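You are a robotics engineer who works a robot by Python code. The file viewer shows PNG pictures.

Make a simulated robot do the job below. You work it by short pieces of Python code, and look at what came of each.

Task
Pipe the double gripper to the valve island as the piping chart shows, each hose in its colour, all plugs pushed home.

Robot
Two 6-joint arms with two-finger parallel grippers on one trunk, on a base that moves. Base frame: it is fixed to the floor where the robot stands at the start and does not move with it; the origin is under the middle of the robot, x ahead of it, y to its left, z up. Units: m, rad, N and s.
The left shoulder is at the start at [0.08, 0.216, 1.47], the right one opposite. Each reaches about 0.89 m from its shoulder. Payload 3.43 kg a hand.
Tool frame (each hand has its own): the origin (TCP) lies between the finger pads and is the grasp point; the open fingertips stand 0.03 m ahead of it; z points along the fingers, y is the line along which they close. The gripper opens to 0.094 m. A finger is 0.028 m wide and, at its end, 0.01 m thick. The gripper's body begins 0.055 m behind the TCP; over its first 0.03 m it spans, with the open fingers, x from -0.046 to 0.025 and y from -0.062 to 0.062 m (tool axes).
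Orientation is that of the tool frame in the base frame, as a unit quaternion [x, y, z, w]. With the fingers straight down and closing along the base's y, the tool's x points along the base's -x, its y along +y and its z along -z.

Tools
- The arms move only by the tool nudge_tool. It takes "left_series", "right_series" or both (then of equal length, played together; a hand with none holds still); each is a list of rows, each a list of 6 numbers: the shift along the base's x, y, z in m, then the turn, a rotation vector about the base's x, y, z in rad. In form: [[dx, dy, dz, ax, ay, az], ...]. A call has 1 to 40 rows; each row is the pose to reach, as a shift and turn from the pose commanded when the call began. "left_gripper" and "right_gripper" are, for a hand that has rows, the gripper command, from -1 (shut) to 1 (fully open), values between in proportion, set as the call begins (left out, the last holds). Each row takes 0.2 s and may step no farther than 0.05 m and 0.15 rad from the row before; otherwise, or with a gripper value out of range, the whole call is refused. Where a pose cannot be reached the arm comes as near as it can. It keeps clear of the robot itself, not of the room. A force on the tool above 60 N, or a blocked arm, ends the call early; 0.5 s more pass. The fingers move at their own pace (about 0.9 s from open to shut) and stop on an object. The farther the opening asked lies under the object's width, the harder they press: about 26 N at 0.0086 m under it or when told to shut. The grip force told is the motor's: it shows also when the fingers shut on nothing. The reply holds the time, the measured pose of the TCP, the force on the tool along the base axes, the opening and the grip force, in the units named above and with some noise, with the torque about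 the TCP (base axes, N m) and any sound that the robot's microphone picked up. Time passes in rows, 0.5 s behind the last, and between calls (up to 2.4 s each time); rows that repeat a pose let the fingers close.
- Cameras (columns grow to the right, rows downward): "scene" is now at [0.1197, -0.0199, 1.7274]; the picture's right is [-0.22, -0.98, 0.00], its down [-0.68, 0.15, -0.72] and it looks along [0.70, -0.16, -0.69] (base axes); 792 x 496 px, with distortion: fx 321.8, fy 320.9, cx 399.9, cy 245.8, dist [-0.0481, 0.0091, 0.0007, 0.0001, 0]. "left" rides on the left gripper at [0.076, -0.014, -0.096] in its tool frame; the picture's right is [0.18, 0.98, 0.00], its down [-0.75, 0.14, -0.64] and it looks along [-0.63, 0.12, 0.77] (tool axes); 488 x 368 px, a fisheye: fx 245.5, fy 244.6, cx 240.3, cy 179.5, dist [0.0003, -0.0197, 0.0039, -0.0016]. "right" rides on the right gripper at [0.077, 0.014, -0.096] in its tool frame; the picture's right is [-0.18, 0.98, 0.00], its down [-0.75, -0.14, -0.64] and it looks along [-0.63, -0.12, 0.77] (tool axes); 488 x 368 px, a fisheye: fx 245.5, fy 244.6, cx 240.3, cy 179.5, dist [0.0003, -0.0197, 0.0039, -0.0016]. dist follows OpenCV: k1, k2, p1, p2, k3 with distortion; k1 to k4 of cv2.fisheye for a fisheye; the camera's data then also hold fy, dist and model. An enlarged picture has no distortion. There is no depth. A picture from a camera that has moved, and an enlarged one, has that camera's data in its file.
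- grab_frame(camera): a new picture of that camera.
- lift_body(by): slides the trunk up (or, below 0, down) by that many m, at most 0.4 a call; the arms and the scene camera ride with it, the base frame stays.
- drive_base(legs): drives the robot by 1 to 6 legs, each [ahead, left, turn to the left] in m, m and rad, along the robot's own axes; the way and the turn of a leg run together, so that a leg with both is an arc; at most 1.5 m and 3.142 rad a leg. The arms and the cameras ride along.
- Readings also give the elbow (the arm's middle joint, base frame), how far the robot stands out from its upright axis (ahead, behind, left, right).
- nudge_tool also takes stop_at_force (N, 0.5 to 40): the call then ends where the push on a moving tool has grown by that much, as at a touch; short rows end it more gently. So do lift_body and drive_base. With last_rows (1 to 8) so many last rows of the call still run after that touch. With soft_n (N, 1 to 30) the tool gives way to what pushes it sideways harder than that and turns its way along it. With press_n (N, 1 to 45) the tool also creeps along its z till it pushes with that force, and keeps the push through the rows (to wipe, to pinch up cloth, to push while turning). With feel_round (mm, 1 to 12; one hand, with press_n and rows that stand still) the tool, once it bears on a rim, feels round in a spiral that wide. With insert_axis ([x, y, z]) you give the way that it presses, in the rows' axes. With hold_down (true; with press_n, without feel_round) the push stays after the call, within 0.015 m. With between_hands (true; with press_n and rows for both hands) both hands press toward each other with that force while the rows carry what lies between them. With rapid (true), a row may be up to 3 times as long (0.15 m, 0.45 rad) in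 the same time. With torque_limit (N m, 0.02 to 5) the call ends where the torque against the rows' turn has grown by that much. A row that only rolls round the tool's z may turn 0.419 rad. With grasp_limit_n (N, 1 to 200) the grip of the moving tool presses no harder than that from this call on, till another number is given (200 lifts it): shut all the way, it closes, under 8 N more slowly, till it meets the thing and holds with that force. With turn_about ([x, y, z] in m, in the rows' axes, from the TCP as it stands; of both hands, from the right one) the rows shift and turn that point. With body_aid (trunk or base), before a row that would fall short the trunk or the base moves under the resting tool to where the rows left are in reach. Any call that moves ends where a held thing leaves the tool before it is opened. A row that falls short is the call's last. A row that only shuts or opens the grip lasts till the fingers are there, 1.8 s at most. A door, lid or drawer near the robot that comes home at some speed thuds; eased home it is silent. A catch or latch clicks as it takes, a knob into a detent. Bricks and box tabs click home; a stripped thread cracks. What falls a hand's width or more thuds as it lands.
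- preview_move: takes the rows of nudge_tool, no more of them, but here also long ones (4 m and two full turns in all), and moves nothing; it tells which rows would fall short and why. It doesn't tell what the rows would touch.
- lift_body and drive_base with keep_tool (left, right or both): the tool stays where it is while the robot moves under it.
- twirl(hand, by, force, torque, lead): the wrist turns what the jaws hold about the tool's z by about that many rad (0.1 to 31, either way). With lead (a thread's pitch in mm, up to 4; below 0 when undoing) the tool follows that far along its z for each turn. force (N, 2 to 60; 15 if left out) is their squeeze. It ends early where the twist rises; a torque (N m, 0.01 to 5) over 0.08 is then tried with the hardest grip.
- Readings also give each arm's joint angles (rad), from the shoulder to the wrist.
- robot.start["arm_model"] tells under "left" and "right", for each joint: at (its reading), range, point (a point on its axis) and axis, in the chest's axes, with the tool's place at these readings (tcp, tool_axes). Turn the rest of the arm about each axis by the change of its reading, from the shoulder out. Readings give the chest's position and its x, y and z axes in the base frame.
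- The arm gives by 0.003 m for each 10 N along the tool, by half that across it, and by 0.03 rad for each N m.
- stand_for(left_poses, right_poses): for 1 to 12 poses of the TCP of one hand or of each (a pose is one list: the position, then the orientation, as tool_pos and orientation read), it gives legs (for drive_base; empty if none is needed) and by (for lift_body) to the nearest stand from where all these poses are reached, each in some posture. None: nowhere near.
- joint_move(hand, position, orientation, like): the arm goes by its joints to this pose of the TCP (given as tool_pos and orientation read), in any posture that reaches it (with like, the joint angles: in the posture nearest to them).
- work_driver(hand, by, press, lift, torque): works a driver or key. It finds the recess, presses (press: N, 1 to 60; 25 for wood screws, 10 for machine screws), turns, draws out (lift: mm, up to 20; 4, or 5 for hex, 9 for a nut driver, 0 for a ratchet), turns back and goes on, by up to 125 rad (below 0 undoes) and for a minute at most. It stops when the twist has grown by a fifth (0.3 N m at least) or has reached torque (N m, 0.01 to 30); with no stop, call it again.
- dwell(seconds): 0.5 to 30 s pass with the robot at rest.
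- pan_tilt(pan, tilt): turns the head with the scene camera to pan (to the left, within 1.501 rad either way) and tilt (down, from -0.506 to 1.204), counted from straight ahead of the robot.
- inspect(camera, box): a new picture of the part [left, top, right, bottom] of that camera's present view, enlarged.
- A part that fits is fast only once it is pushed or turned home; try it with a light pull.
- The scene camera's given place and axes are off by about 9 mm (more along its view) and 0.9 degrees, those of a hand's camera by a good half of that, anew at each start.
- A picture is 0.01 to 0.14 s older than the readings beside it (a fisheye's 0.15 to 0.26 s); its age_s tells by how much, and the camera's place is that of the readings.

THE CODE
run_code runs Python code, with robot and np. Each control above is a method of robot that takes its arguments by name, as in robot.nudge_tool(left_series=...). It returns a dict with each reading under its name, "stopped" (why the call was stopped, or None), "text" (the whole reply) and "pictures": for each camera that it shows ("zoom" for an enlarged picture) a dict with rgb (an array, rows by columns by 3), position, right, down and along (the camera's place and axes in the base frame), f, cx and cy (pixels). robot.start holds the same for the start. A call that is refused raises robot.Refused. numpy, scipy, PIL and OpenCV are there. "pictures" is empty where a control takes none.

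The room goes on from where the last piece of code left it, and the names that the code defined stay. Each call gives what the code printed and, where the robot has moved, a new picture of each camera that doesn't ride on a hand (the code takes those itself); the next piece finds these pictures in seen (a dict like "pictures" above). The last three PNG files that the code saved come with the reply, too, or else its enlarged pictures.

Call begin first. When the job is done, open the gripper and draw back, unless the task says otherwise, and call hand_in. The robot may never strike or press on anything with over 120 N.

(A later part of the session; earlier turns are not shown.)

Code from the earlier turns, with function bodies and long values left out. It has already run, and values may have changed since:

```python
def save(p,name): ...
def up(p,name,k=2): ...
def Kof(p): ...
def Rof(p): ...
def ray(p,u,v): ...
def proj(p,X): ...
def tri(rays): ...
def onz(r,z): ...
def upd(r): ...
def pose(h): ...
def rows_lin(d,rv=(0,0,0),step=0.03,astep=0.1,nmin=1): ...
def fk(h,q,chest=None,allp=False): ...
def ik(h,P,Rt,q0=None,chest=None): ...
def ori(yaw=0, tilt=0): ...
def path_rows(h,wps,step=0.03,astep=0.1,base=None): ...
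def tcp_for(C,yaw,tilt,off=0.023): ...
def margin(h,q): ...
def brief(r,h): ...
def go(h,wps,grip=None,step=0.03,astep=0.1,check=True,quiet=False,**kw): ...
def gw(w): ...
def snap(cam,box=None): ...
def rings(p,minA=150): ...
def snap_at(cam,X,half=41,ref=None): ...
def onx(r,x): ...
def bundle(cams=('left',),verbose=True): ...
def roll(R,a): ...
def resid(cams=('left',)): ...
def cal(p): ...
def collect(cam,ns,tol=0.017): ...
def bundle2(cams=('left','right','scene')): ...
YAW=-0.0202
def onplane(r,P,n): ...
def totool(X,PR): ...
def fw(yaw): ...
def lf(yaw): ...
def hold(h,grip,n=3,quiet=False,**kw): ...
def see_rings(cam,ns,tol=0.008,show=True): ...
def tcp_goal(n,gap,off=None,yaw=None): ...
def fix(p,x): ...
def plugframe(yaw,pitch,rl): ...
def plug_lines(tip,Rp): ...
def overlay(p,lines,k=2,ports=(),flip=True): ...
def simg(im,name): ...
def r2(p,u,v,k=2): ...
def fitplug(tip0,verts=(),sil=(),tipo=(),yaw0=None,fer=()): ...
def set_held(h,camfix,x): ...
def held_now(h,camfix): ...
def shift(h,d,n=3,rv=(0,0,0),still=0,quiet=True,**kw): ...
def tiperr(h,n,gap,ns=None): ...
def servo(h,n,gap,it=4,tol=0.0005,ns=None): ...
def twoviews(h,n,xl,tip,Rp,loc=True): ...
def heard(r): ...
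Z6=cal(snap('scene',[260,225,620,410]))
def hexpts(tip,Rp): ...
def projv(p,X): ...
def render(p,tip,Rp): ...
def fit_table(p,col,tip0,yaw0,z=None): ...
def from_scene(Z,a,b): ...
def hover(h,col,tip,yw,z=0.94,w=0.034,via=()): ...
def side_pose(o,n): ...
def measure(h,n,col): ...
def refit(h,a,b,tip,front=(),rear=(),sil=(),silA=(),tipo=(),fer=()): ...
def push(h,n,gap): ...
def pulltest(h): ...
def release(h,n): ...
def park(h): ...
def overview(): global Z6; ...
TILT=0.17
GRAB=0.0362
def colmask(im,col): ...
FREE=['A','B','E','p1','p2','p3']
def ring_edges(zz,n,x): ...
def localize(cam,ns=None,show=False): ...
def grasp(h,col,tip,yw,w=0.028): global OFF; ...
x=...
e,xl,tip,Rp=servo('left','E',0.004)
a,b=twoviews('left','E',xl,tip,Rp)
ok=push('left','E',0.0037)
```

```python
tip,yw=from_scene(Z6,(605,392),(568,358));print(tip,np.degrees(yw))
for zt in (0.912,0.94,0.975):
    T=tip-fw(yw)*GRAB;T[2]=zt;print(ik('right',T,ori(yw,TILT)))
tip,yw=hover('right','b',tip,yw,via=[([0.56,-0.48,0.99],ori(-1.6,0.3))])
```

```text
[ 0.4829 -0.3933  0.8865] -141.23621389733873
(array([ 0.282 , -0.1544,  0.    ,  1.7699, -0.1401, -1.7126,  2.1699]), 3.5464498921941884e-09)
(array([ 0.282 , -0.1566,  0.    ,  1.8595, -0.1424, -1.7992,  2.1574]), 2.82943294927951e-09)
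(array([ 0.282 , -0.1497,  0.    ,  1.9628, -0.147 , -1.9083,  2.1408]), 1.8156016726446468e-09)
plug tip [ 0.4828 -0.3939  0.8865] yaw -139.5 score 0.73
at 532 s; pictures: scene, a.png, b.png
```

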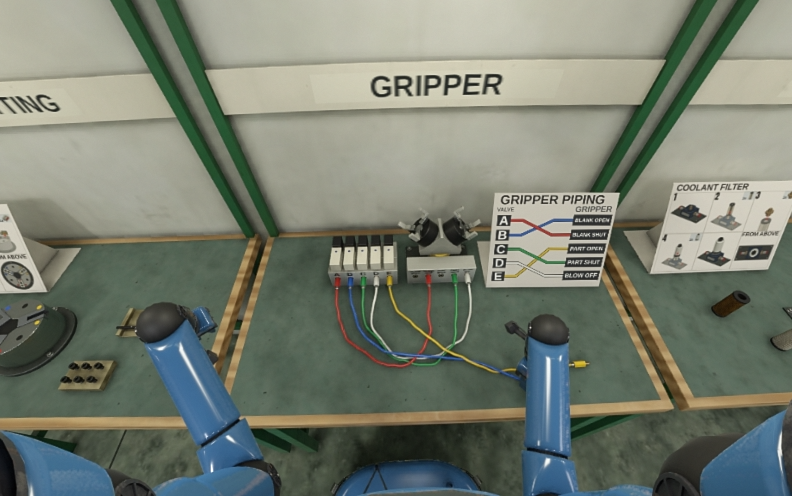

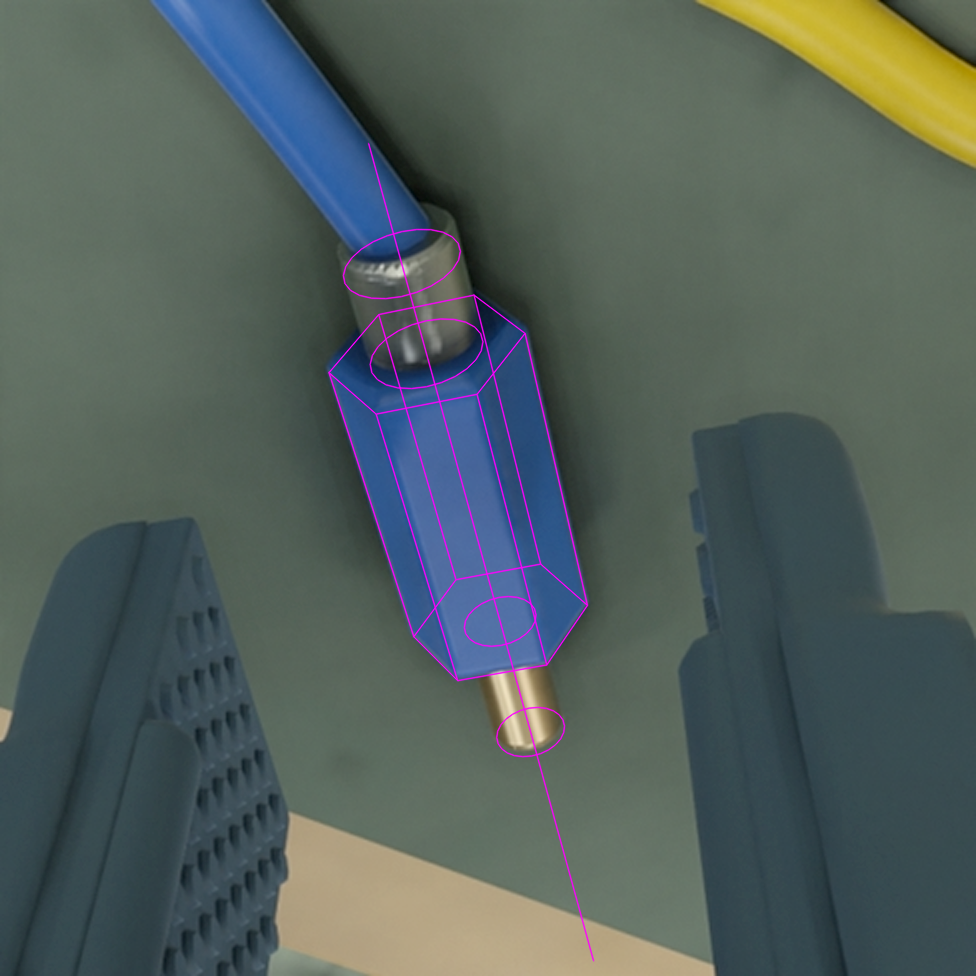

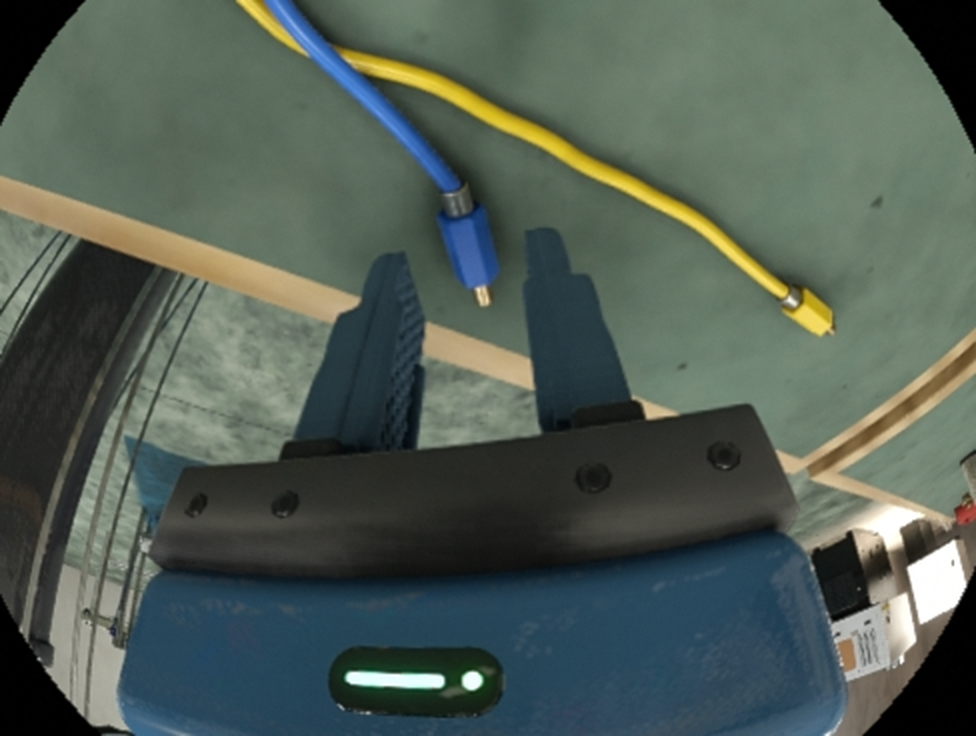

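```python
grasp('right','b',tip,yw,w=0.03)
```

```text
plug tip [ 0.4833 -0.3921  0.8865] yaw -138.9 score 0.74
  err mm [-1.7 -1.2  0. ] z 0.9158 F [0.14, 0.08, 0.05]
touch [0.5114, -0.3693, 0.9115] [0.5, -0.2, 0.8] True
plug tip [ 0.4818 -0.3937  0.8865] yaw -138.7 score 0.74
  err mm [ 2.2 -1.2  0. ] z 0.9115 F [-0.39, -0.07, 0.66]
right t 538.7 pos [0.5101, -0.3693, 0.9121] q [0.935, 0.345, -0.079, 0.03] F [0.2, 1.1, 0.5] w 0.0148 g 26.3 stopped: None
width 0.0148 [ 0.0384  0.     -0.0251]
at 540 s; pictures: scene, b.png, a.png
```

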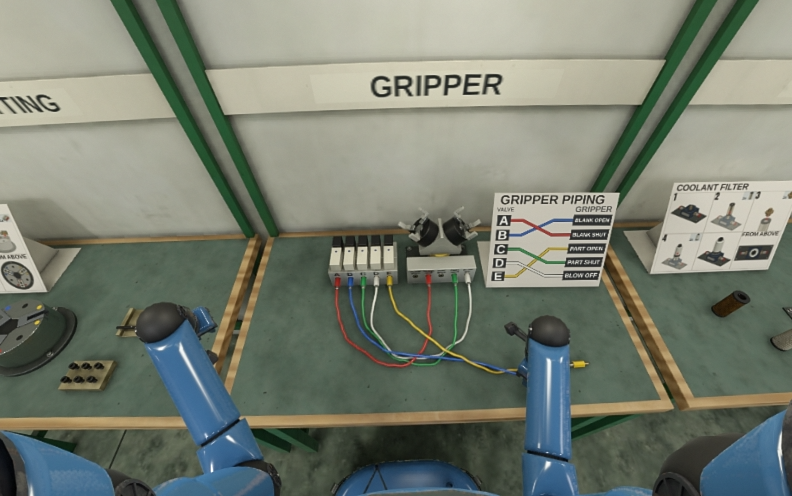

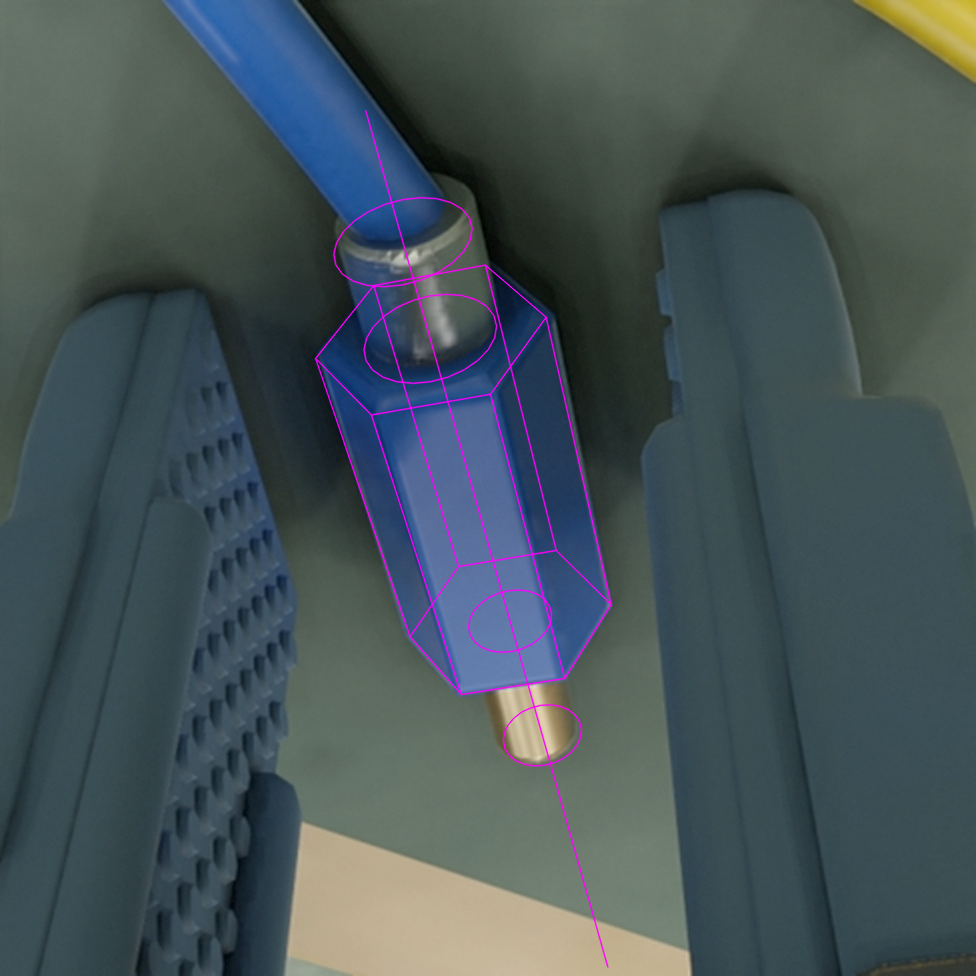

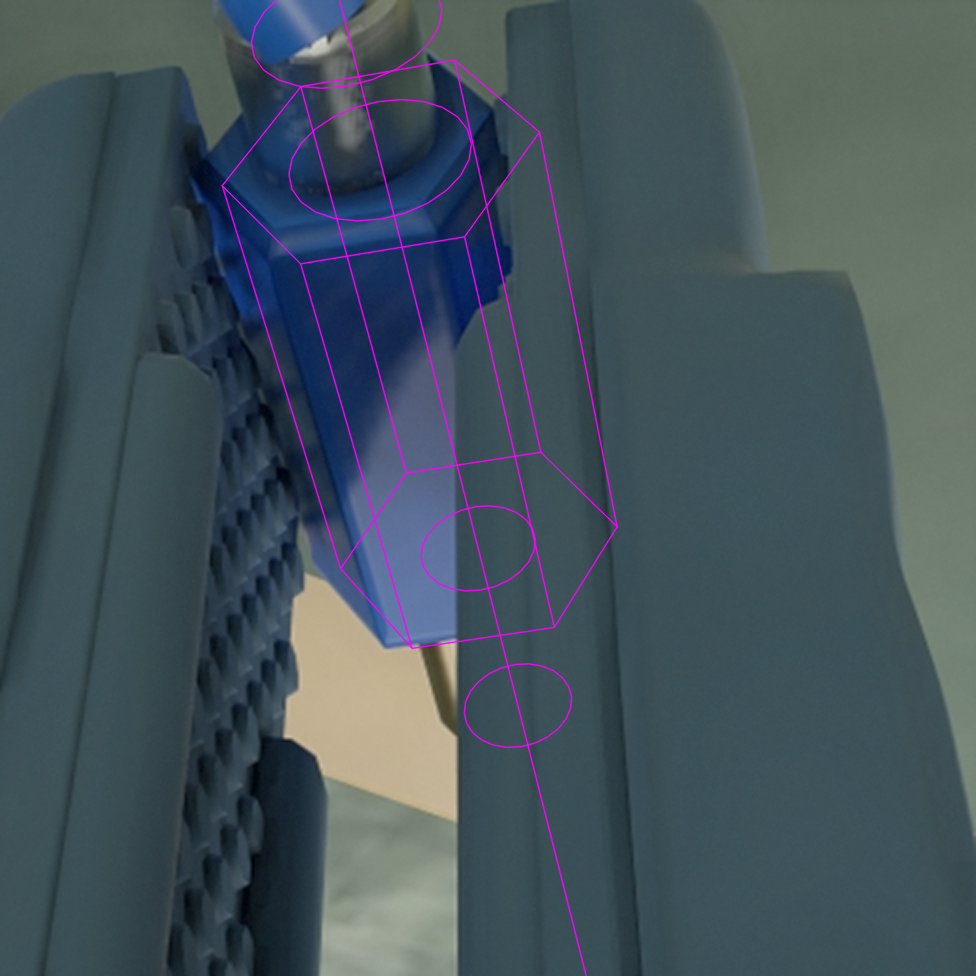

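```python
go('right',[([0.525,-0.37,0.965],ori(-2.1,TILT)),([0.62,-0.35,0.975],ori(-1.3,TILT))],astep=0.08,step=0.015)
go('right',[([0.70,-0.22,0.985],ori(-0.5,TILT)),([0.745,-0.11,0.98],ori(YAW,TILT)),(tcp_goal('p1',0.028),ori(YAW,TILT),3)],astep=0.08,step=0.015)
overview()
go('left',[([0.68,0.22,1.04],ori(-0.1,0.4)),side_pose('left','p1')],grip=1)
a,b,tip,Rp=measure('right','p1','b')
```

```text
right t 543.9 pos [0.6201, -0.3511, 0.9744] q [0.606, 0.791, -0.054, 0.068] F [0.0, -0.6, -0.6] w 0.0148 g 26.1 stopped: None
right t 548.7 pos [0.7732, -0.1056, 0.948] q [0.008, 0.996, 0.001, 0.085] F [0.1, -0.7, 0.1] w 0.0148 g 26.4 stopped: None
left t 553.3 pos [0.7525, 0.043, 0.998] q [0.473, 0.863, -0.085, 0.152] F [-0.5, 0.8, 0.7] w 0.0939 g 0.0 stopped: None
loc right {'p1': 12, 'p3': 72} [ 0.09  0.32  0.62  0.03 -0.45  0.28  8.8 ] rms 0.039
loc left {'p1': 72, 'p3': 55} [-0.56 -0.57 -0.05  1.53  0.44 -2.83  8.7 ] rms 0.063
tip-port [-28.8557   2.4272  -0.6565] [-0.013   0.0001 -0.0008]
at 554 s; pictures: scene, c.png, a.png, b.png
```

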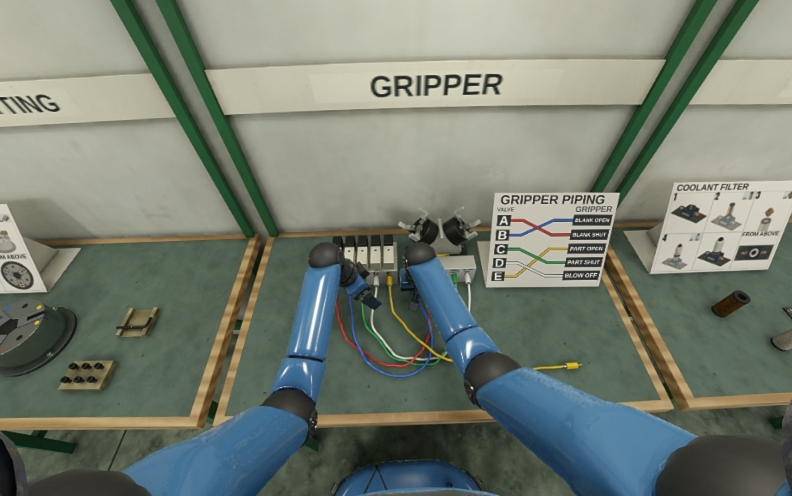

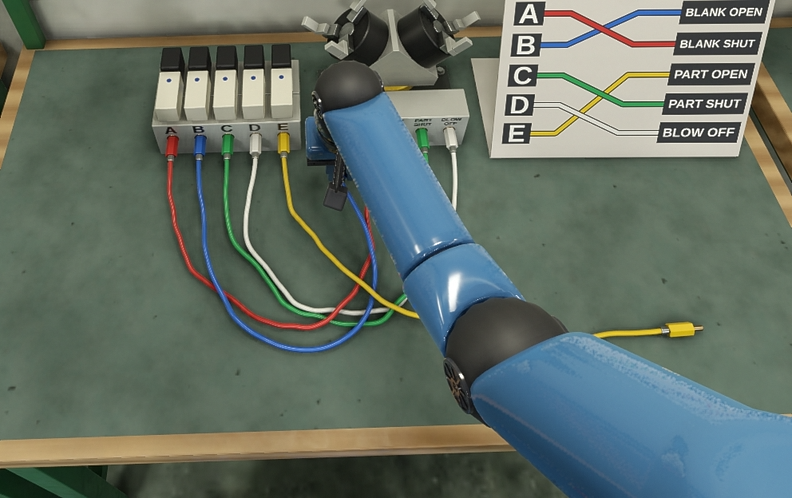

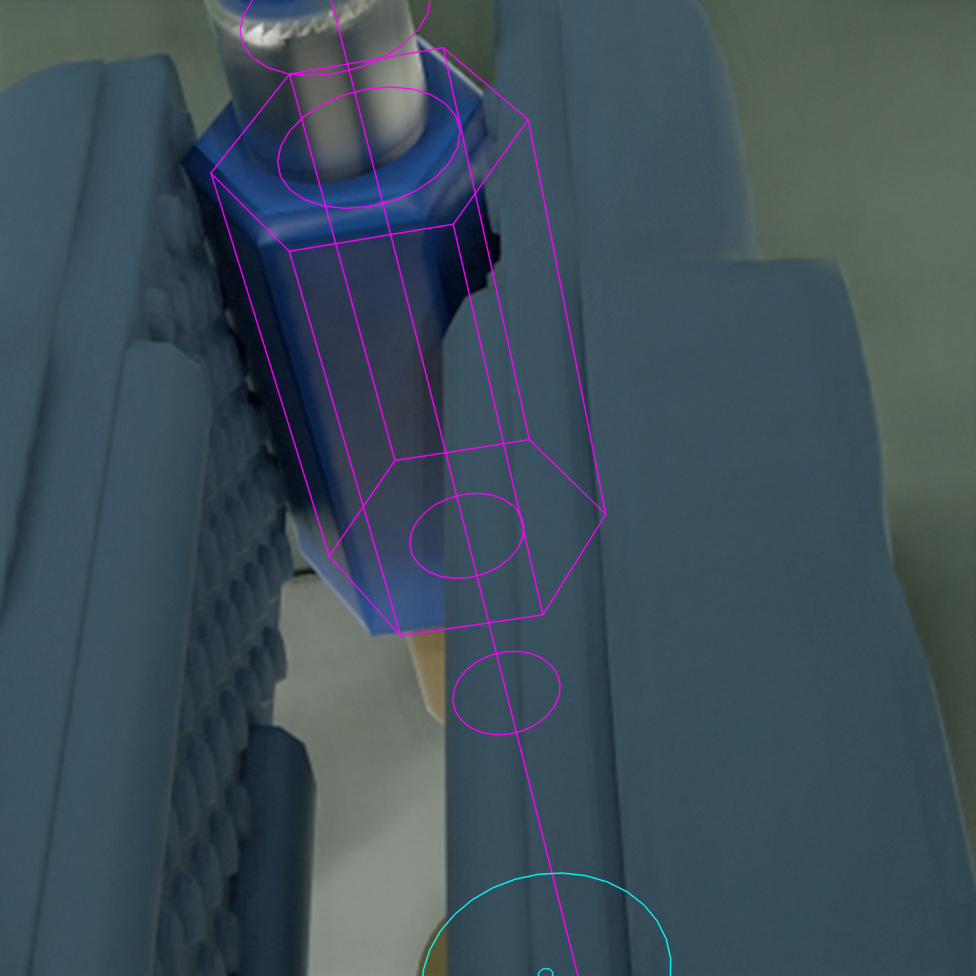

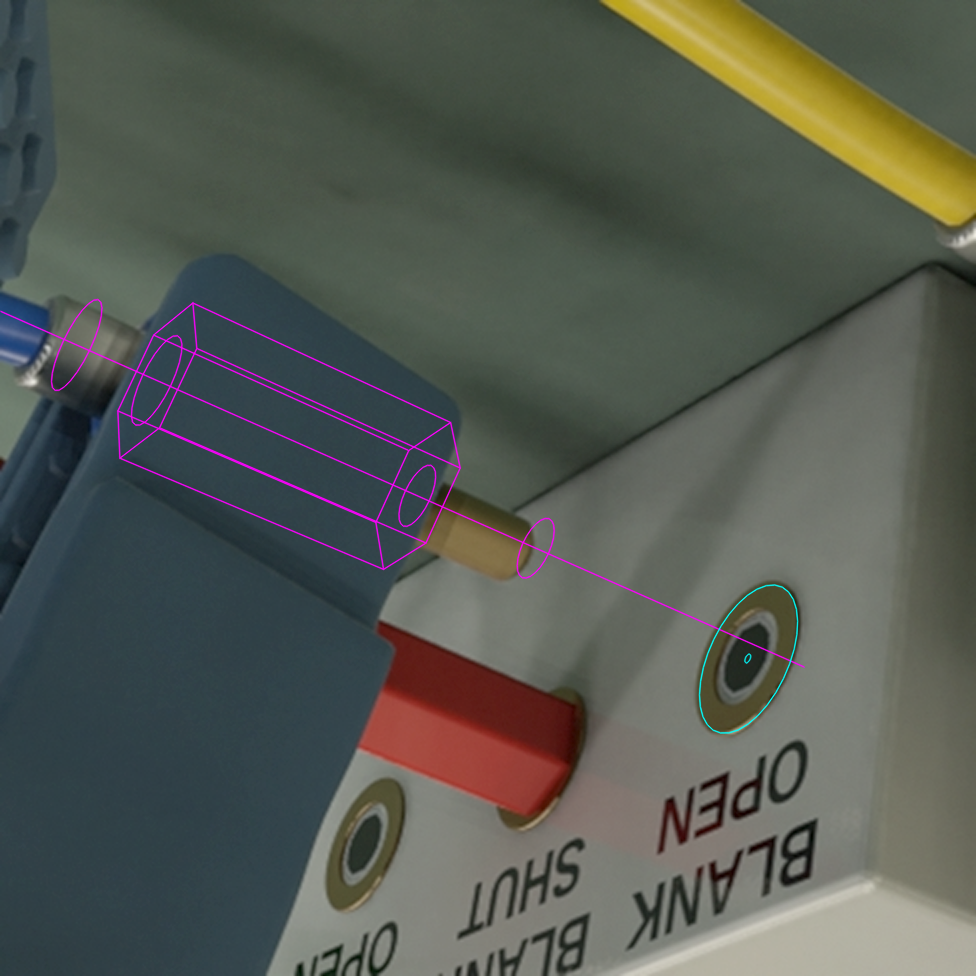

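```python
x=refit('right',a,b,tip,front=[(372,636,120)],rear=[(259,247,120),(430,221,60)],sil=[(458,488),(508,510),(432,548),(482,570)],silA=[(414,658)],tipo=[(533,551)])
print('off',x[:3]-pose('right')[0])
e,xl,tip,Rp=servo('right','p1',0.004,tol=0.0006)
a,b=twoviews('right','p1',xl,tip,Rp)
```

```text
tip [ 0.8092 -0.1069  0.9212] ypr [-0.0222  0.0011  0.0019] res [-0.05 -0.07 -0.04 -0.11  0.04 -0.1   0.13  0.    0.1  -0.03  0.04 -0.02 -0.01 -0.02  0.01] sd [0.0002 0.0002 0.0001 0.0049 0.0058 0.0241]
off [ 0.0359 -0.0017 -0.0253]
loc right {'p1': 12, 'p3': 72} [ 0.12  0.2   0.54  0.02 -0.44  0.23  8.8 ] rms 0.036
  need (fwd,left,up) mm [25.51 -0.27  0.38] plug ypr [-0.022 -0.001  0.002]
loc right {'p1': 23, 'p3': 70} [ 0.89 -0.75  0.8  -0.39 -0.67  0.03  8.79] rms 0.063
  need (fwd,left,up) mm [-0.12  0.59 -0.12] plug ypr [-0.023 -0.     0.001]
loc left {'p1': 63} [-0.74 -0.63 -0.46  0.09  0.41 -0.46  8.8 ] rms 0.048
at 556 s; pictures: scene, a.png, b.png
```

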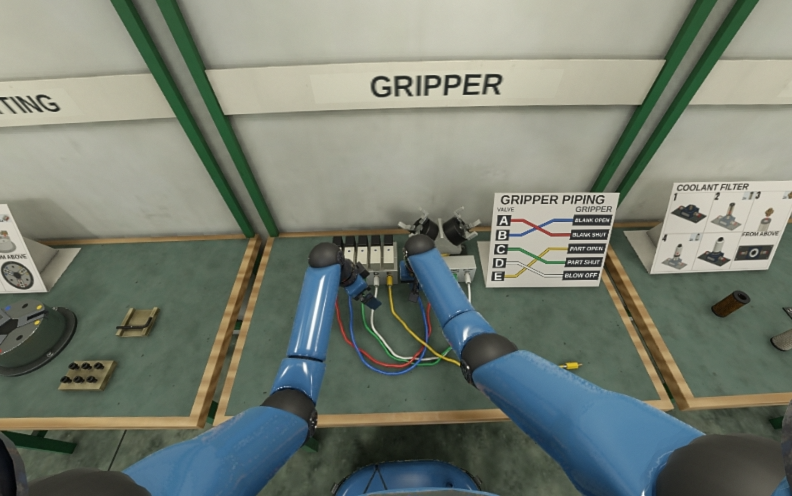

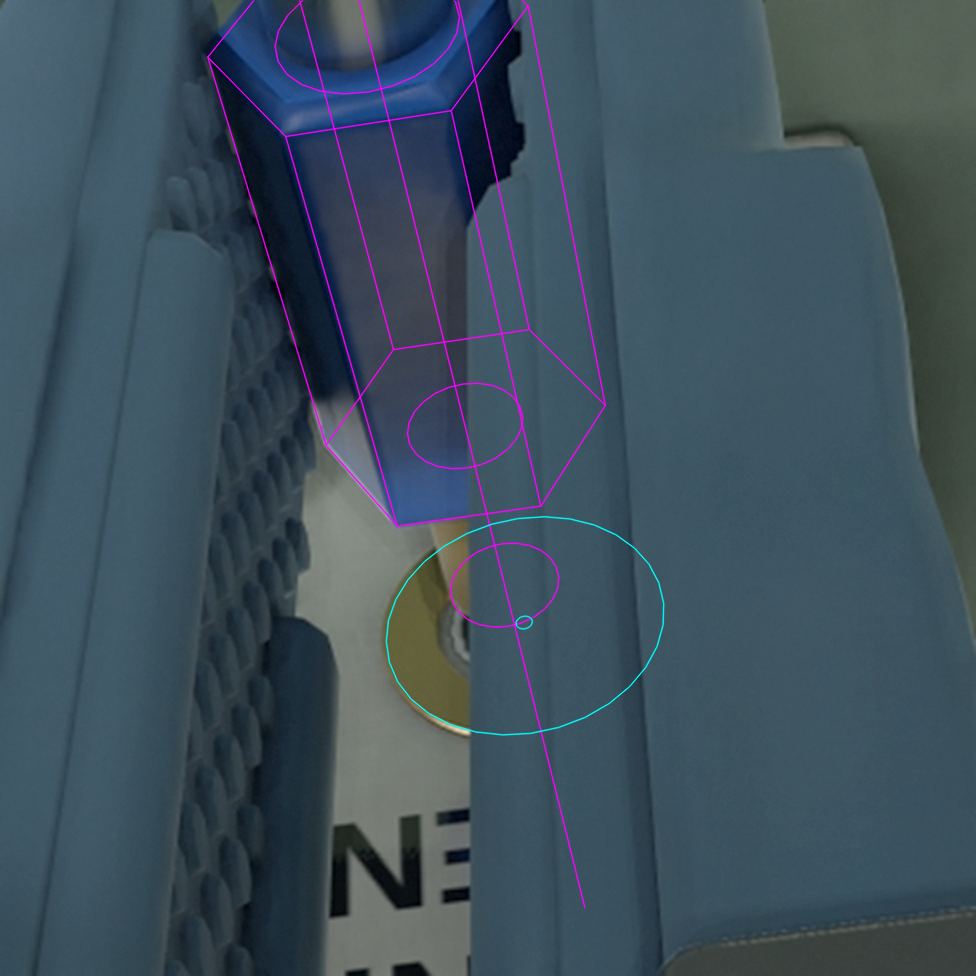

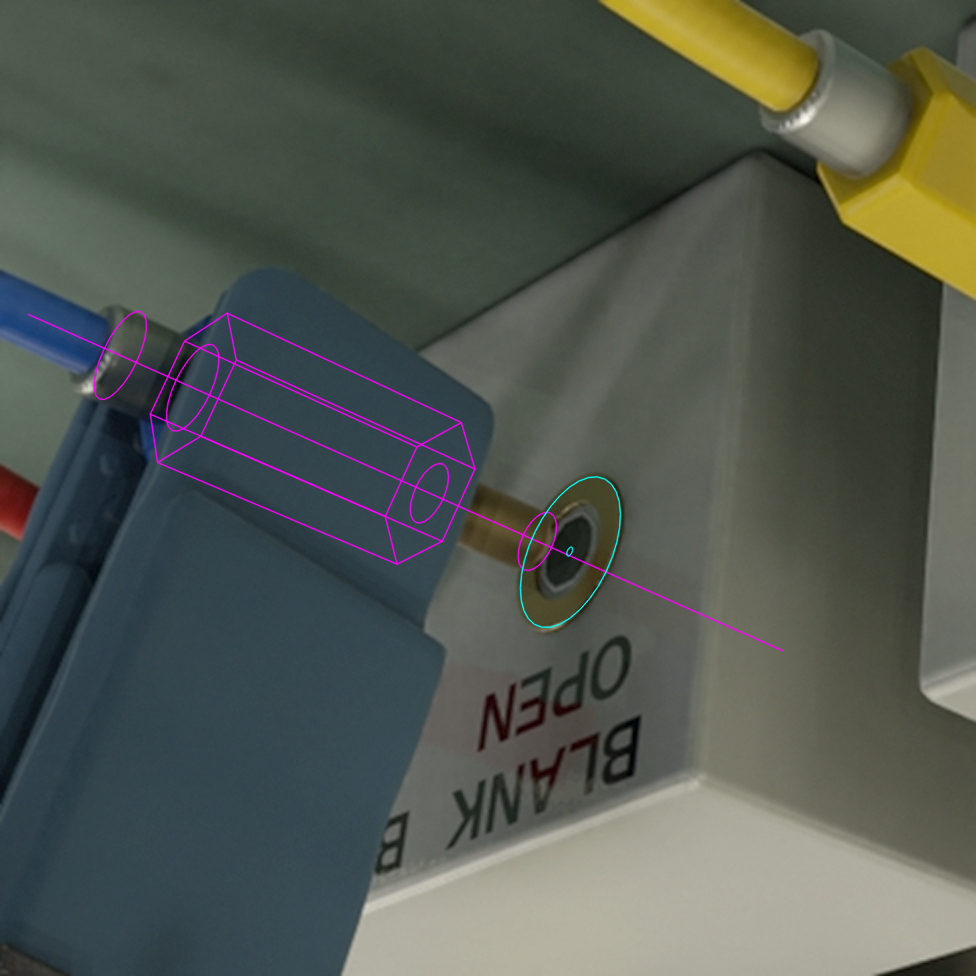

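```python
shift('right',[0,0.0003,0],n=1)
ok=push('right','p1',0.0039);print(ok)
if ok and pulltest('right'):
    FREE.remove('p1');release('right','p1');park('right');park('left');overview()
```

```text
0 depth 3.6 [0.5 0.8] [-2.12 -0.12 -2.37] []
1 depth 7.0 [-0.4  0.4] [-2.35 -0.01 -1.85] []
2 depth 8.5 [-1.2  0.8] [-7.82 -0.24  0.26] []
3 depth 9.5 [-1.9  0.7] [-12.02   0.37   0.14] []
4 depth 13.7 [-1.3  0.9] [-12.5    0.86  -0.12] ['heard: snap']
5 depth 13.8 [-1.3  0.9] [-15.9    0.56   1.28] []
True
pull [4.85, -0.6, -3.23] moved mm -0.5 []
unloaded [0.59, 0.41, -1.49]
at 583 s; pictures: scene, a.png, c.png
```

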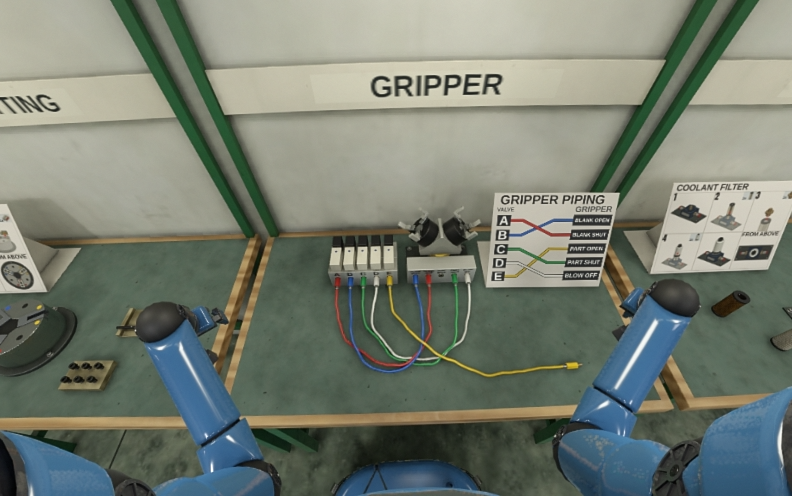

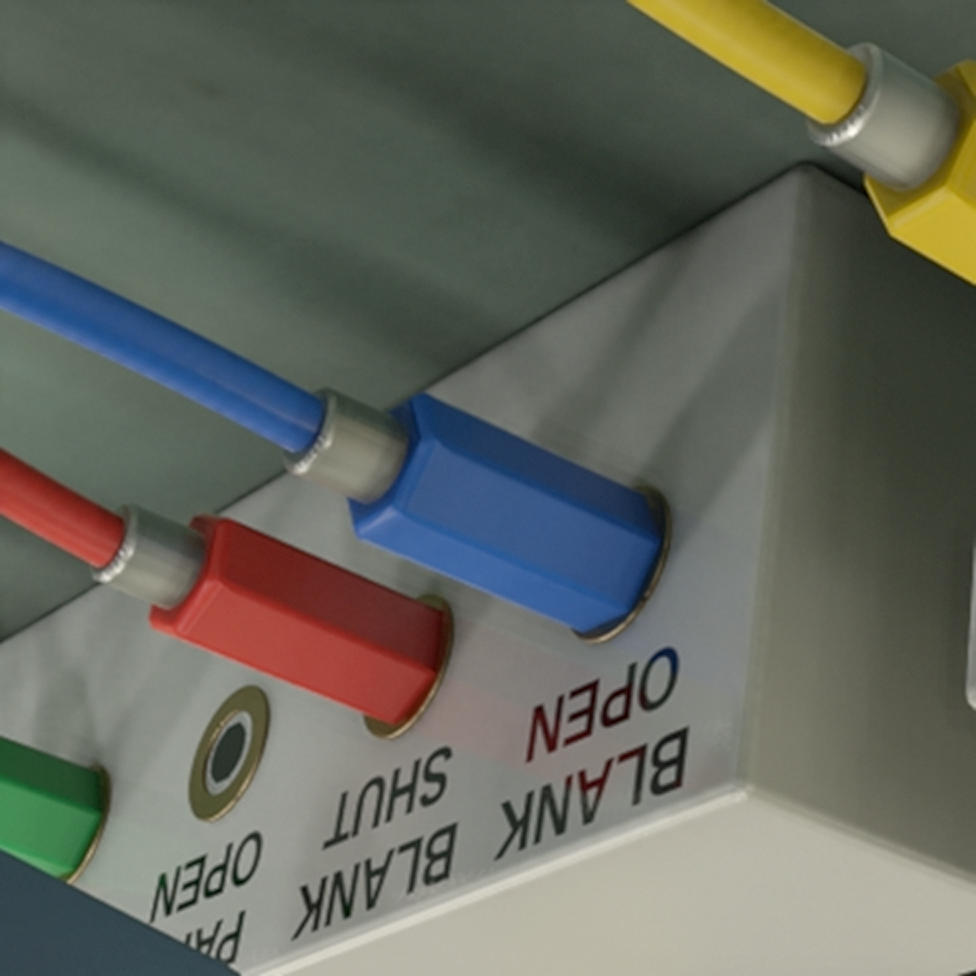

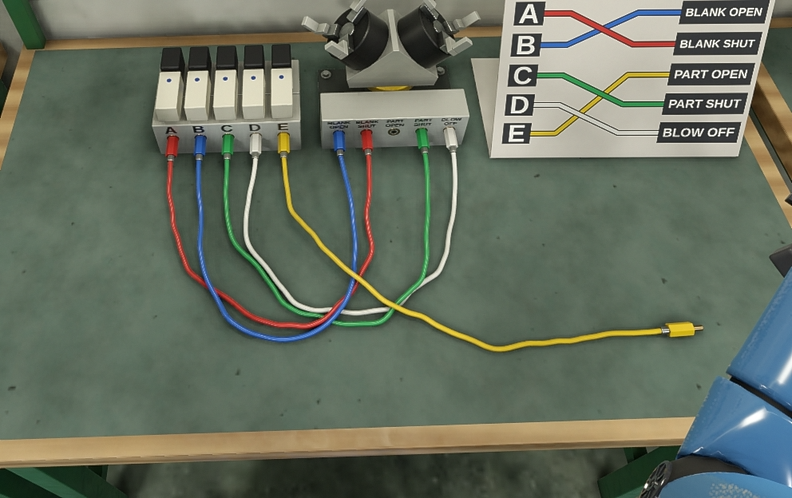

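```python
tip,yw=from_scene(Z6,(703,328),(662,331));print(tip,np.degrees(yw))
tip,yw=hover('right','y',tip,yw)
```

```text
[ 0.5494 -0.5365  0.8865] -88.89753047969023
plug tip [ 0.5502 -0.5366  0.8865] yaw -89.0 score 0.78
at 586 s; pictures: scene, a.png, b.png
```

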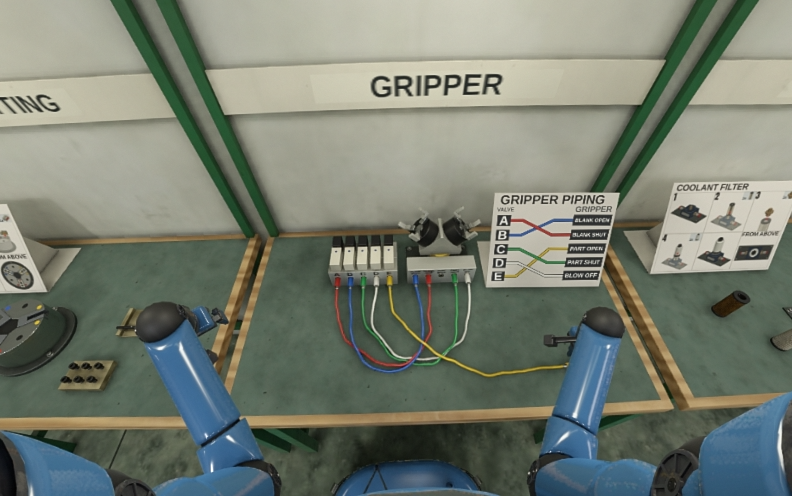

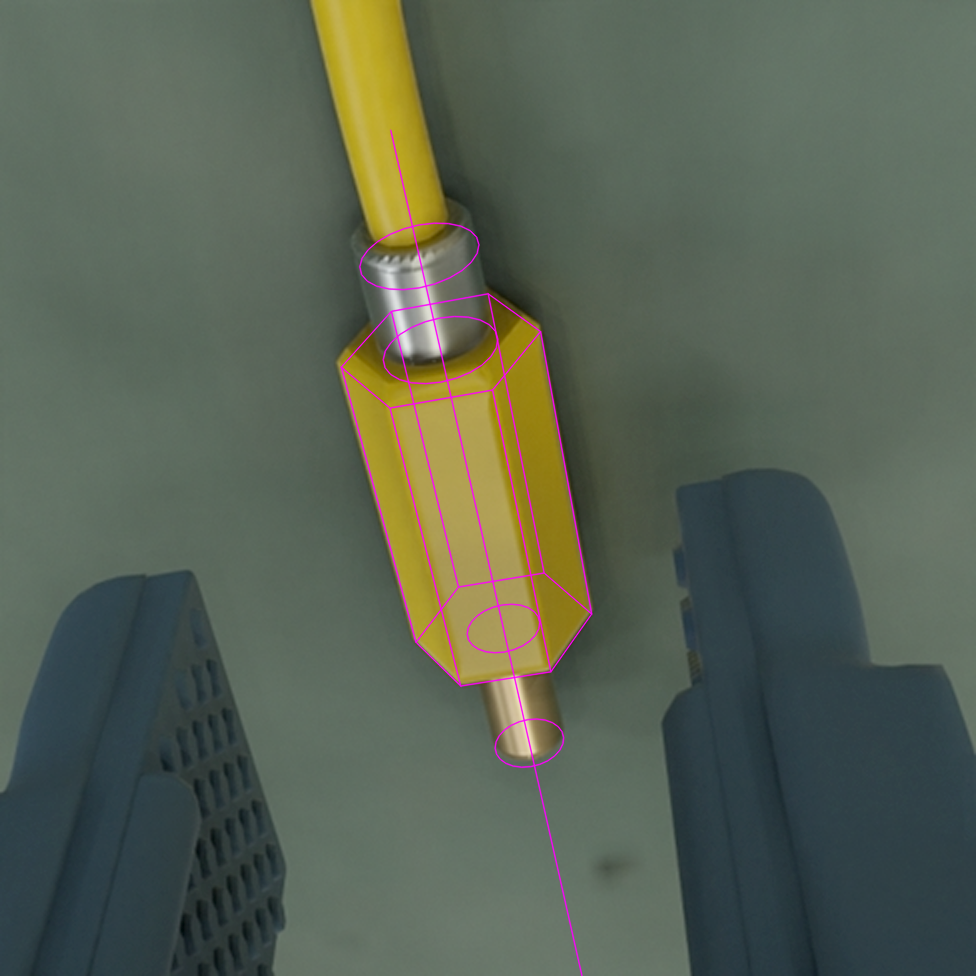

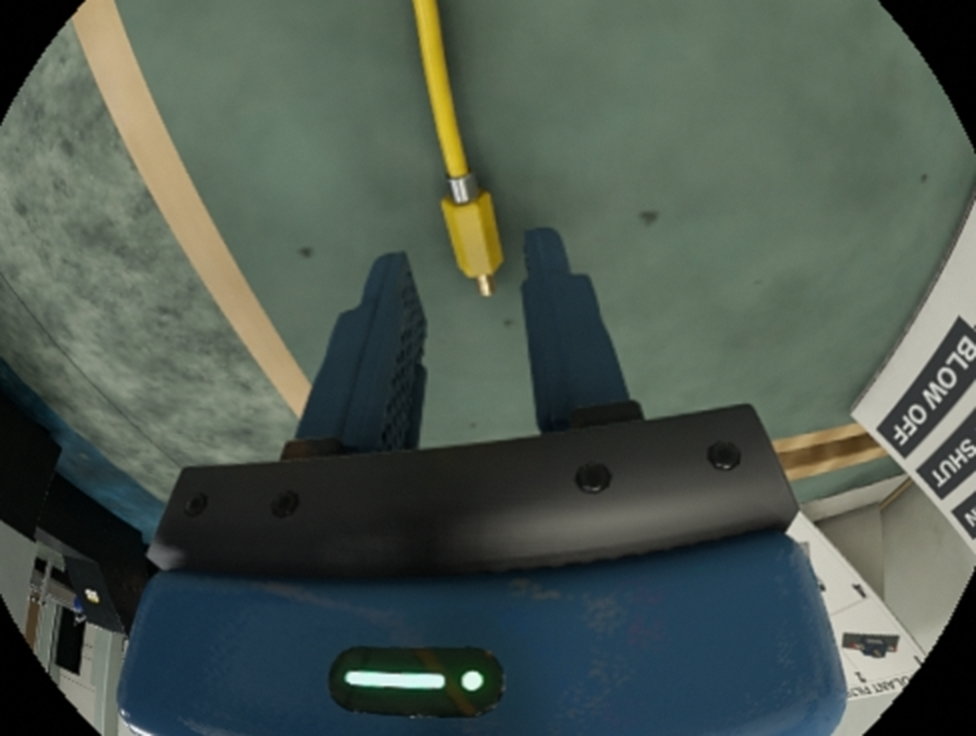

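```python
grasp('right','y',tip,yw,w=0.03)
go('right',[([0.575,-0.46,0.975],ori(-1.35,TILT)),([0.69,-0.29,0.995],ori(-0.55,TILT)),([0.745,-0.187,0.985],ori(YAW,TILT)),(tcp_goal('p3',0.028),ori(YAW,TILT),4)],astep=0.08,step=0.015)
overview()
go('left',[([0.68,0.18,1.04],ori(-0.1,0.4)),side_pose('left','p3')],grip=1)
a,b,tip,Rp=measure('right','p3','y')
```

```text
plug tip [ 0.5496 -0.5364  0.8865] yaw -89.0 score 0.2
  err mm [0.4 1.3 0. ] z 0.9156 F [-0.24, 0.01, 0.0]
touch [0.5484, -0.4992, 0.9126] [-0.5, -1.0, 0.9] True
plug tip [ 0.5506 -0.5345  0.8865] yaw -89.2 score 0.17
  err mm [-0.8  1.7  0. ] z 0.9126 F [-0.49, -0.16, 0.64]
right t 593.5 pos [0.5485, -0.4991, 0.9126] q [0.698, 0.711, -0.058, 0.061] F [-0.4, -0.1, 0.2] w 0.0148 g 26.2 stopped: None
width 0.0148 [ 0.0354  0.     -0.0256]
right t 601.5 pos [0.7746, -0.188, 0.946] q [0.012, 0.996, -0.001, 0.083] F [-0.1, -0.5, -0.6] w 0.0148 g 25.8 stopped: None
left t 606.4 pos [0.7527, -0.037, 1.0009] q [0.474, 0.863, -0.084, 0.154] F [0.9, 0.0, 0.0] w 0.0939 g 0.1 stopped: None
loc right {} [0.  0.  0.  0.  0.  0.  8.7] rms None
loc left {'p3': 65} [-0.42 -0.52  0.23 -0.47  0.1  -0.37  8.71] rms 0.033
tip-port [-27.8091  -2.3919   0.0858] [-0.0237 -0.003  -0.0003]
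at 607 s; pictures: scene, c.png, a.png, b.png
```

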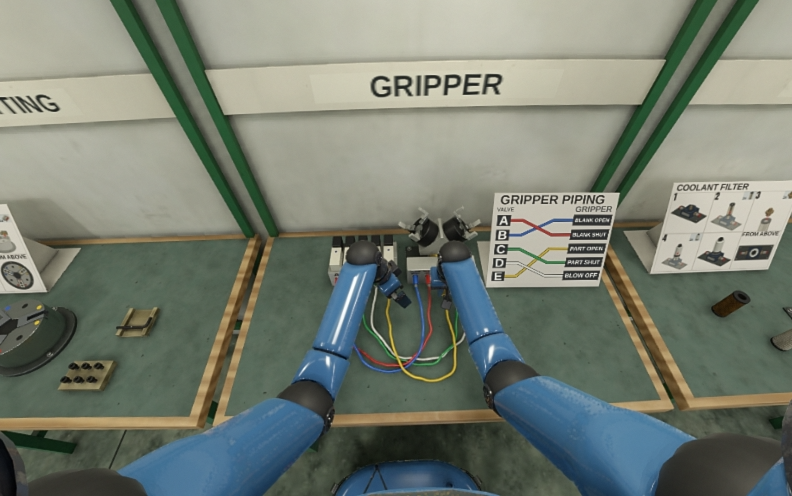

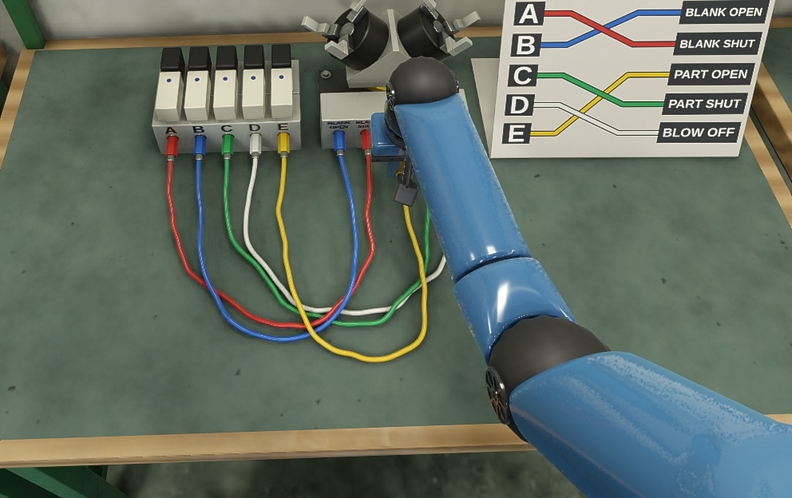

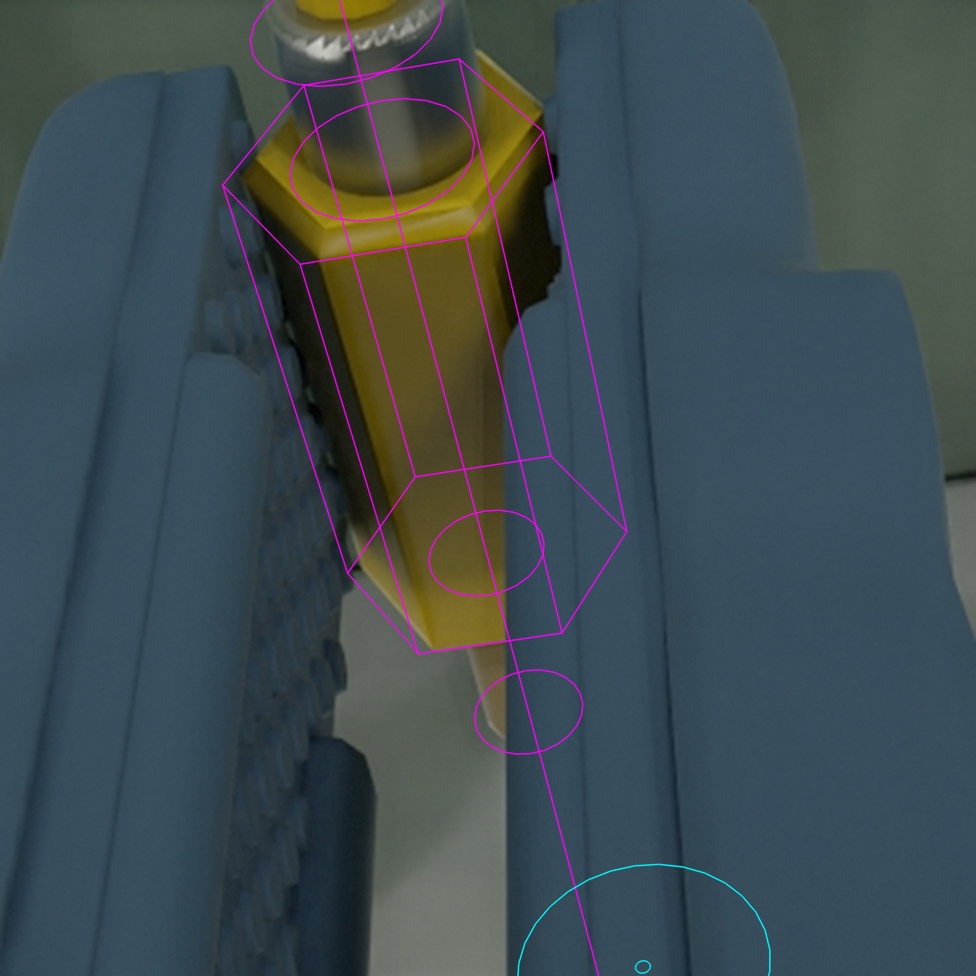

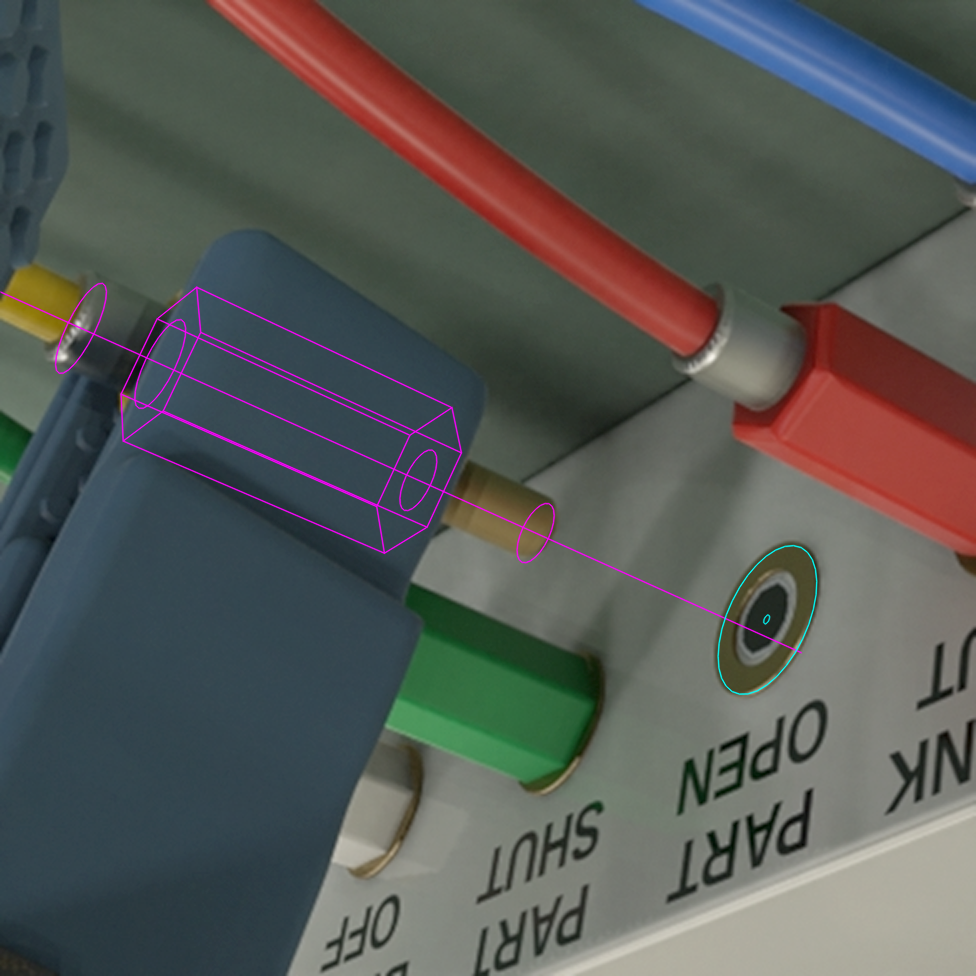

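```python
x=refit('right',a,b,tip,front=[(433,648,120)],rear=[(320,259,120),(488,231,60)],sil=[(480,466),(530,487),(455,524),(505,547)],silA=[(474,668)],tipo=[(556,527)])
print('off',x[:3]-pose('right')[0])
e,xl,tip,Rp=servo('right','p3',0.012,tol=0.0007,it=3)
a,b,tip,Rp=measure('right','p3','y')
```

```text
tip [ 0.8096 -0.1895  0.9215] ypr [-0.0284  0.0098  0.0068] res [-0.    0.11 -0.03 -0.05 -0.06 -0.03  0.07  0.04  0.05 -0.19  0.04 -0.06 -0.03 -0.01 -0.07] sd [0.0002 0.0002 0.0001 0.0049 0.0058 0.0241]
off [ 0.0352 -0.0011 -0.0245]
loc right {} [0.  0.  0.  0.  0.  0.  8.7] rms None
  need (fwd,left,up) mm [15.58  1.94 -0.09] plug ypr [-0.028 -0.01   0.007]
loc right {'p3': 21} [ 0.36  0.14  0.35  0.04 -0.37  0.11  8.71] rms 0.033
  need (fwd,left,up) mm [-0.56  0.42 -0.15] plug ypr [-0.029 -0.008  0.007]
loc right {'p3': 21} [ 0.35  0.21  0.31  0.07 -0.35  0.15  8.71] rms 0.03
loc left {'p3': 63} [-0.31 -0.62  0.11 -0.4  -0.02 -0.21  8.75] rms 0.042
tip-port [-11.6402  -0.1175   0.2303] [-0.0289 -0.0086  0.0068]
at 609 s; pictures: scene, a.png, b.png
```

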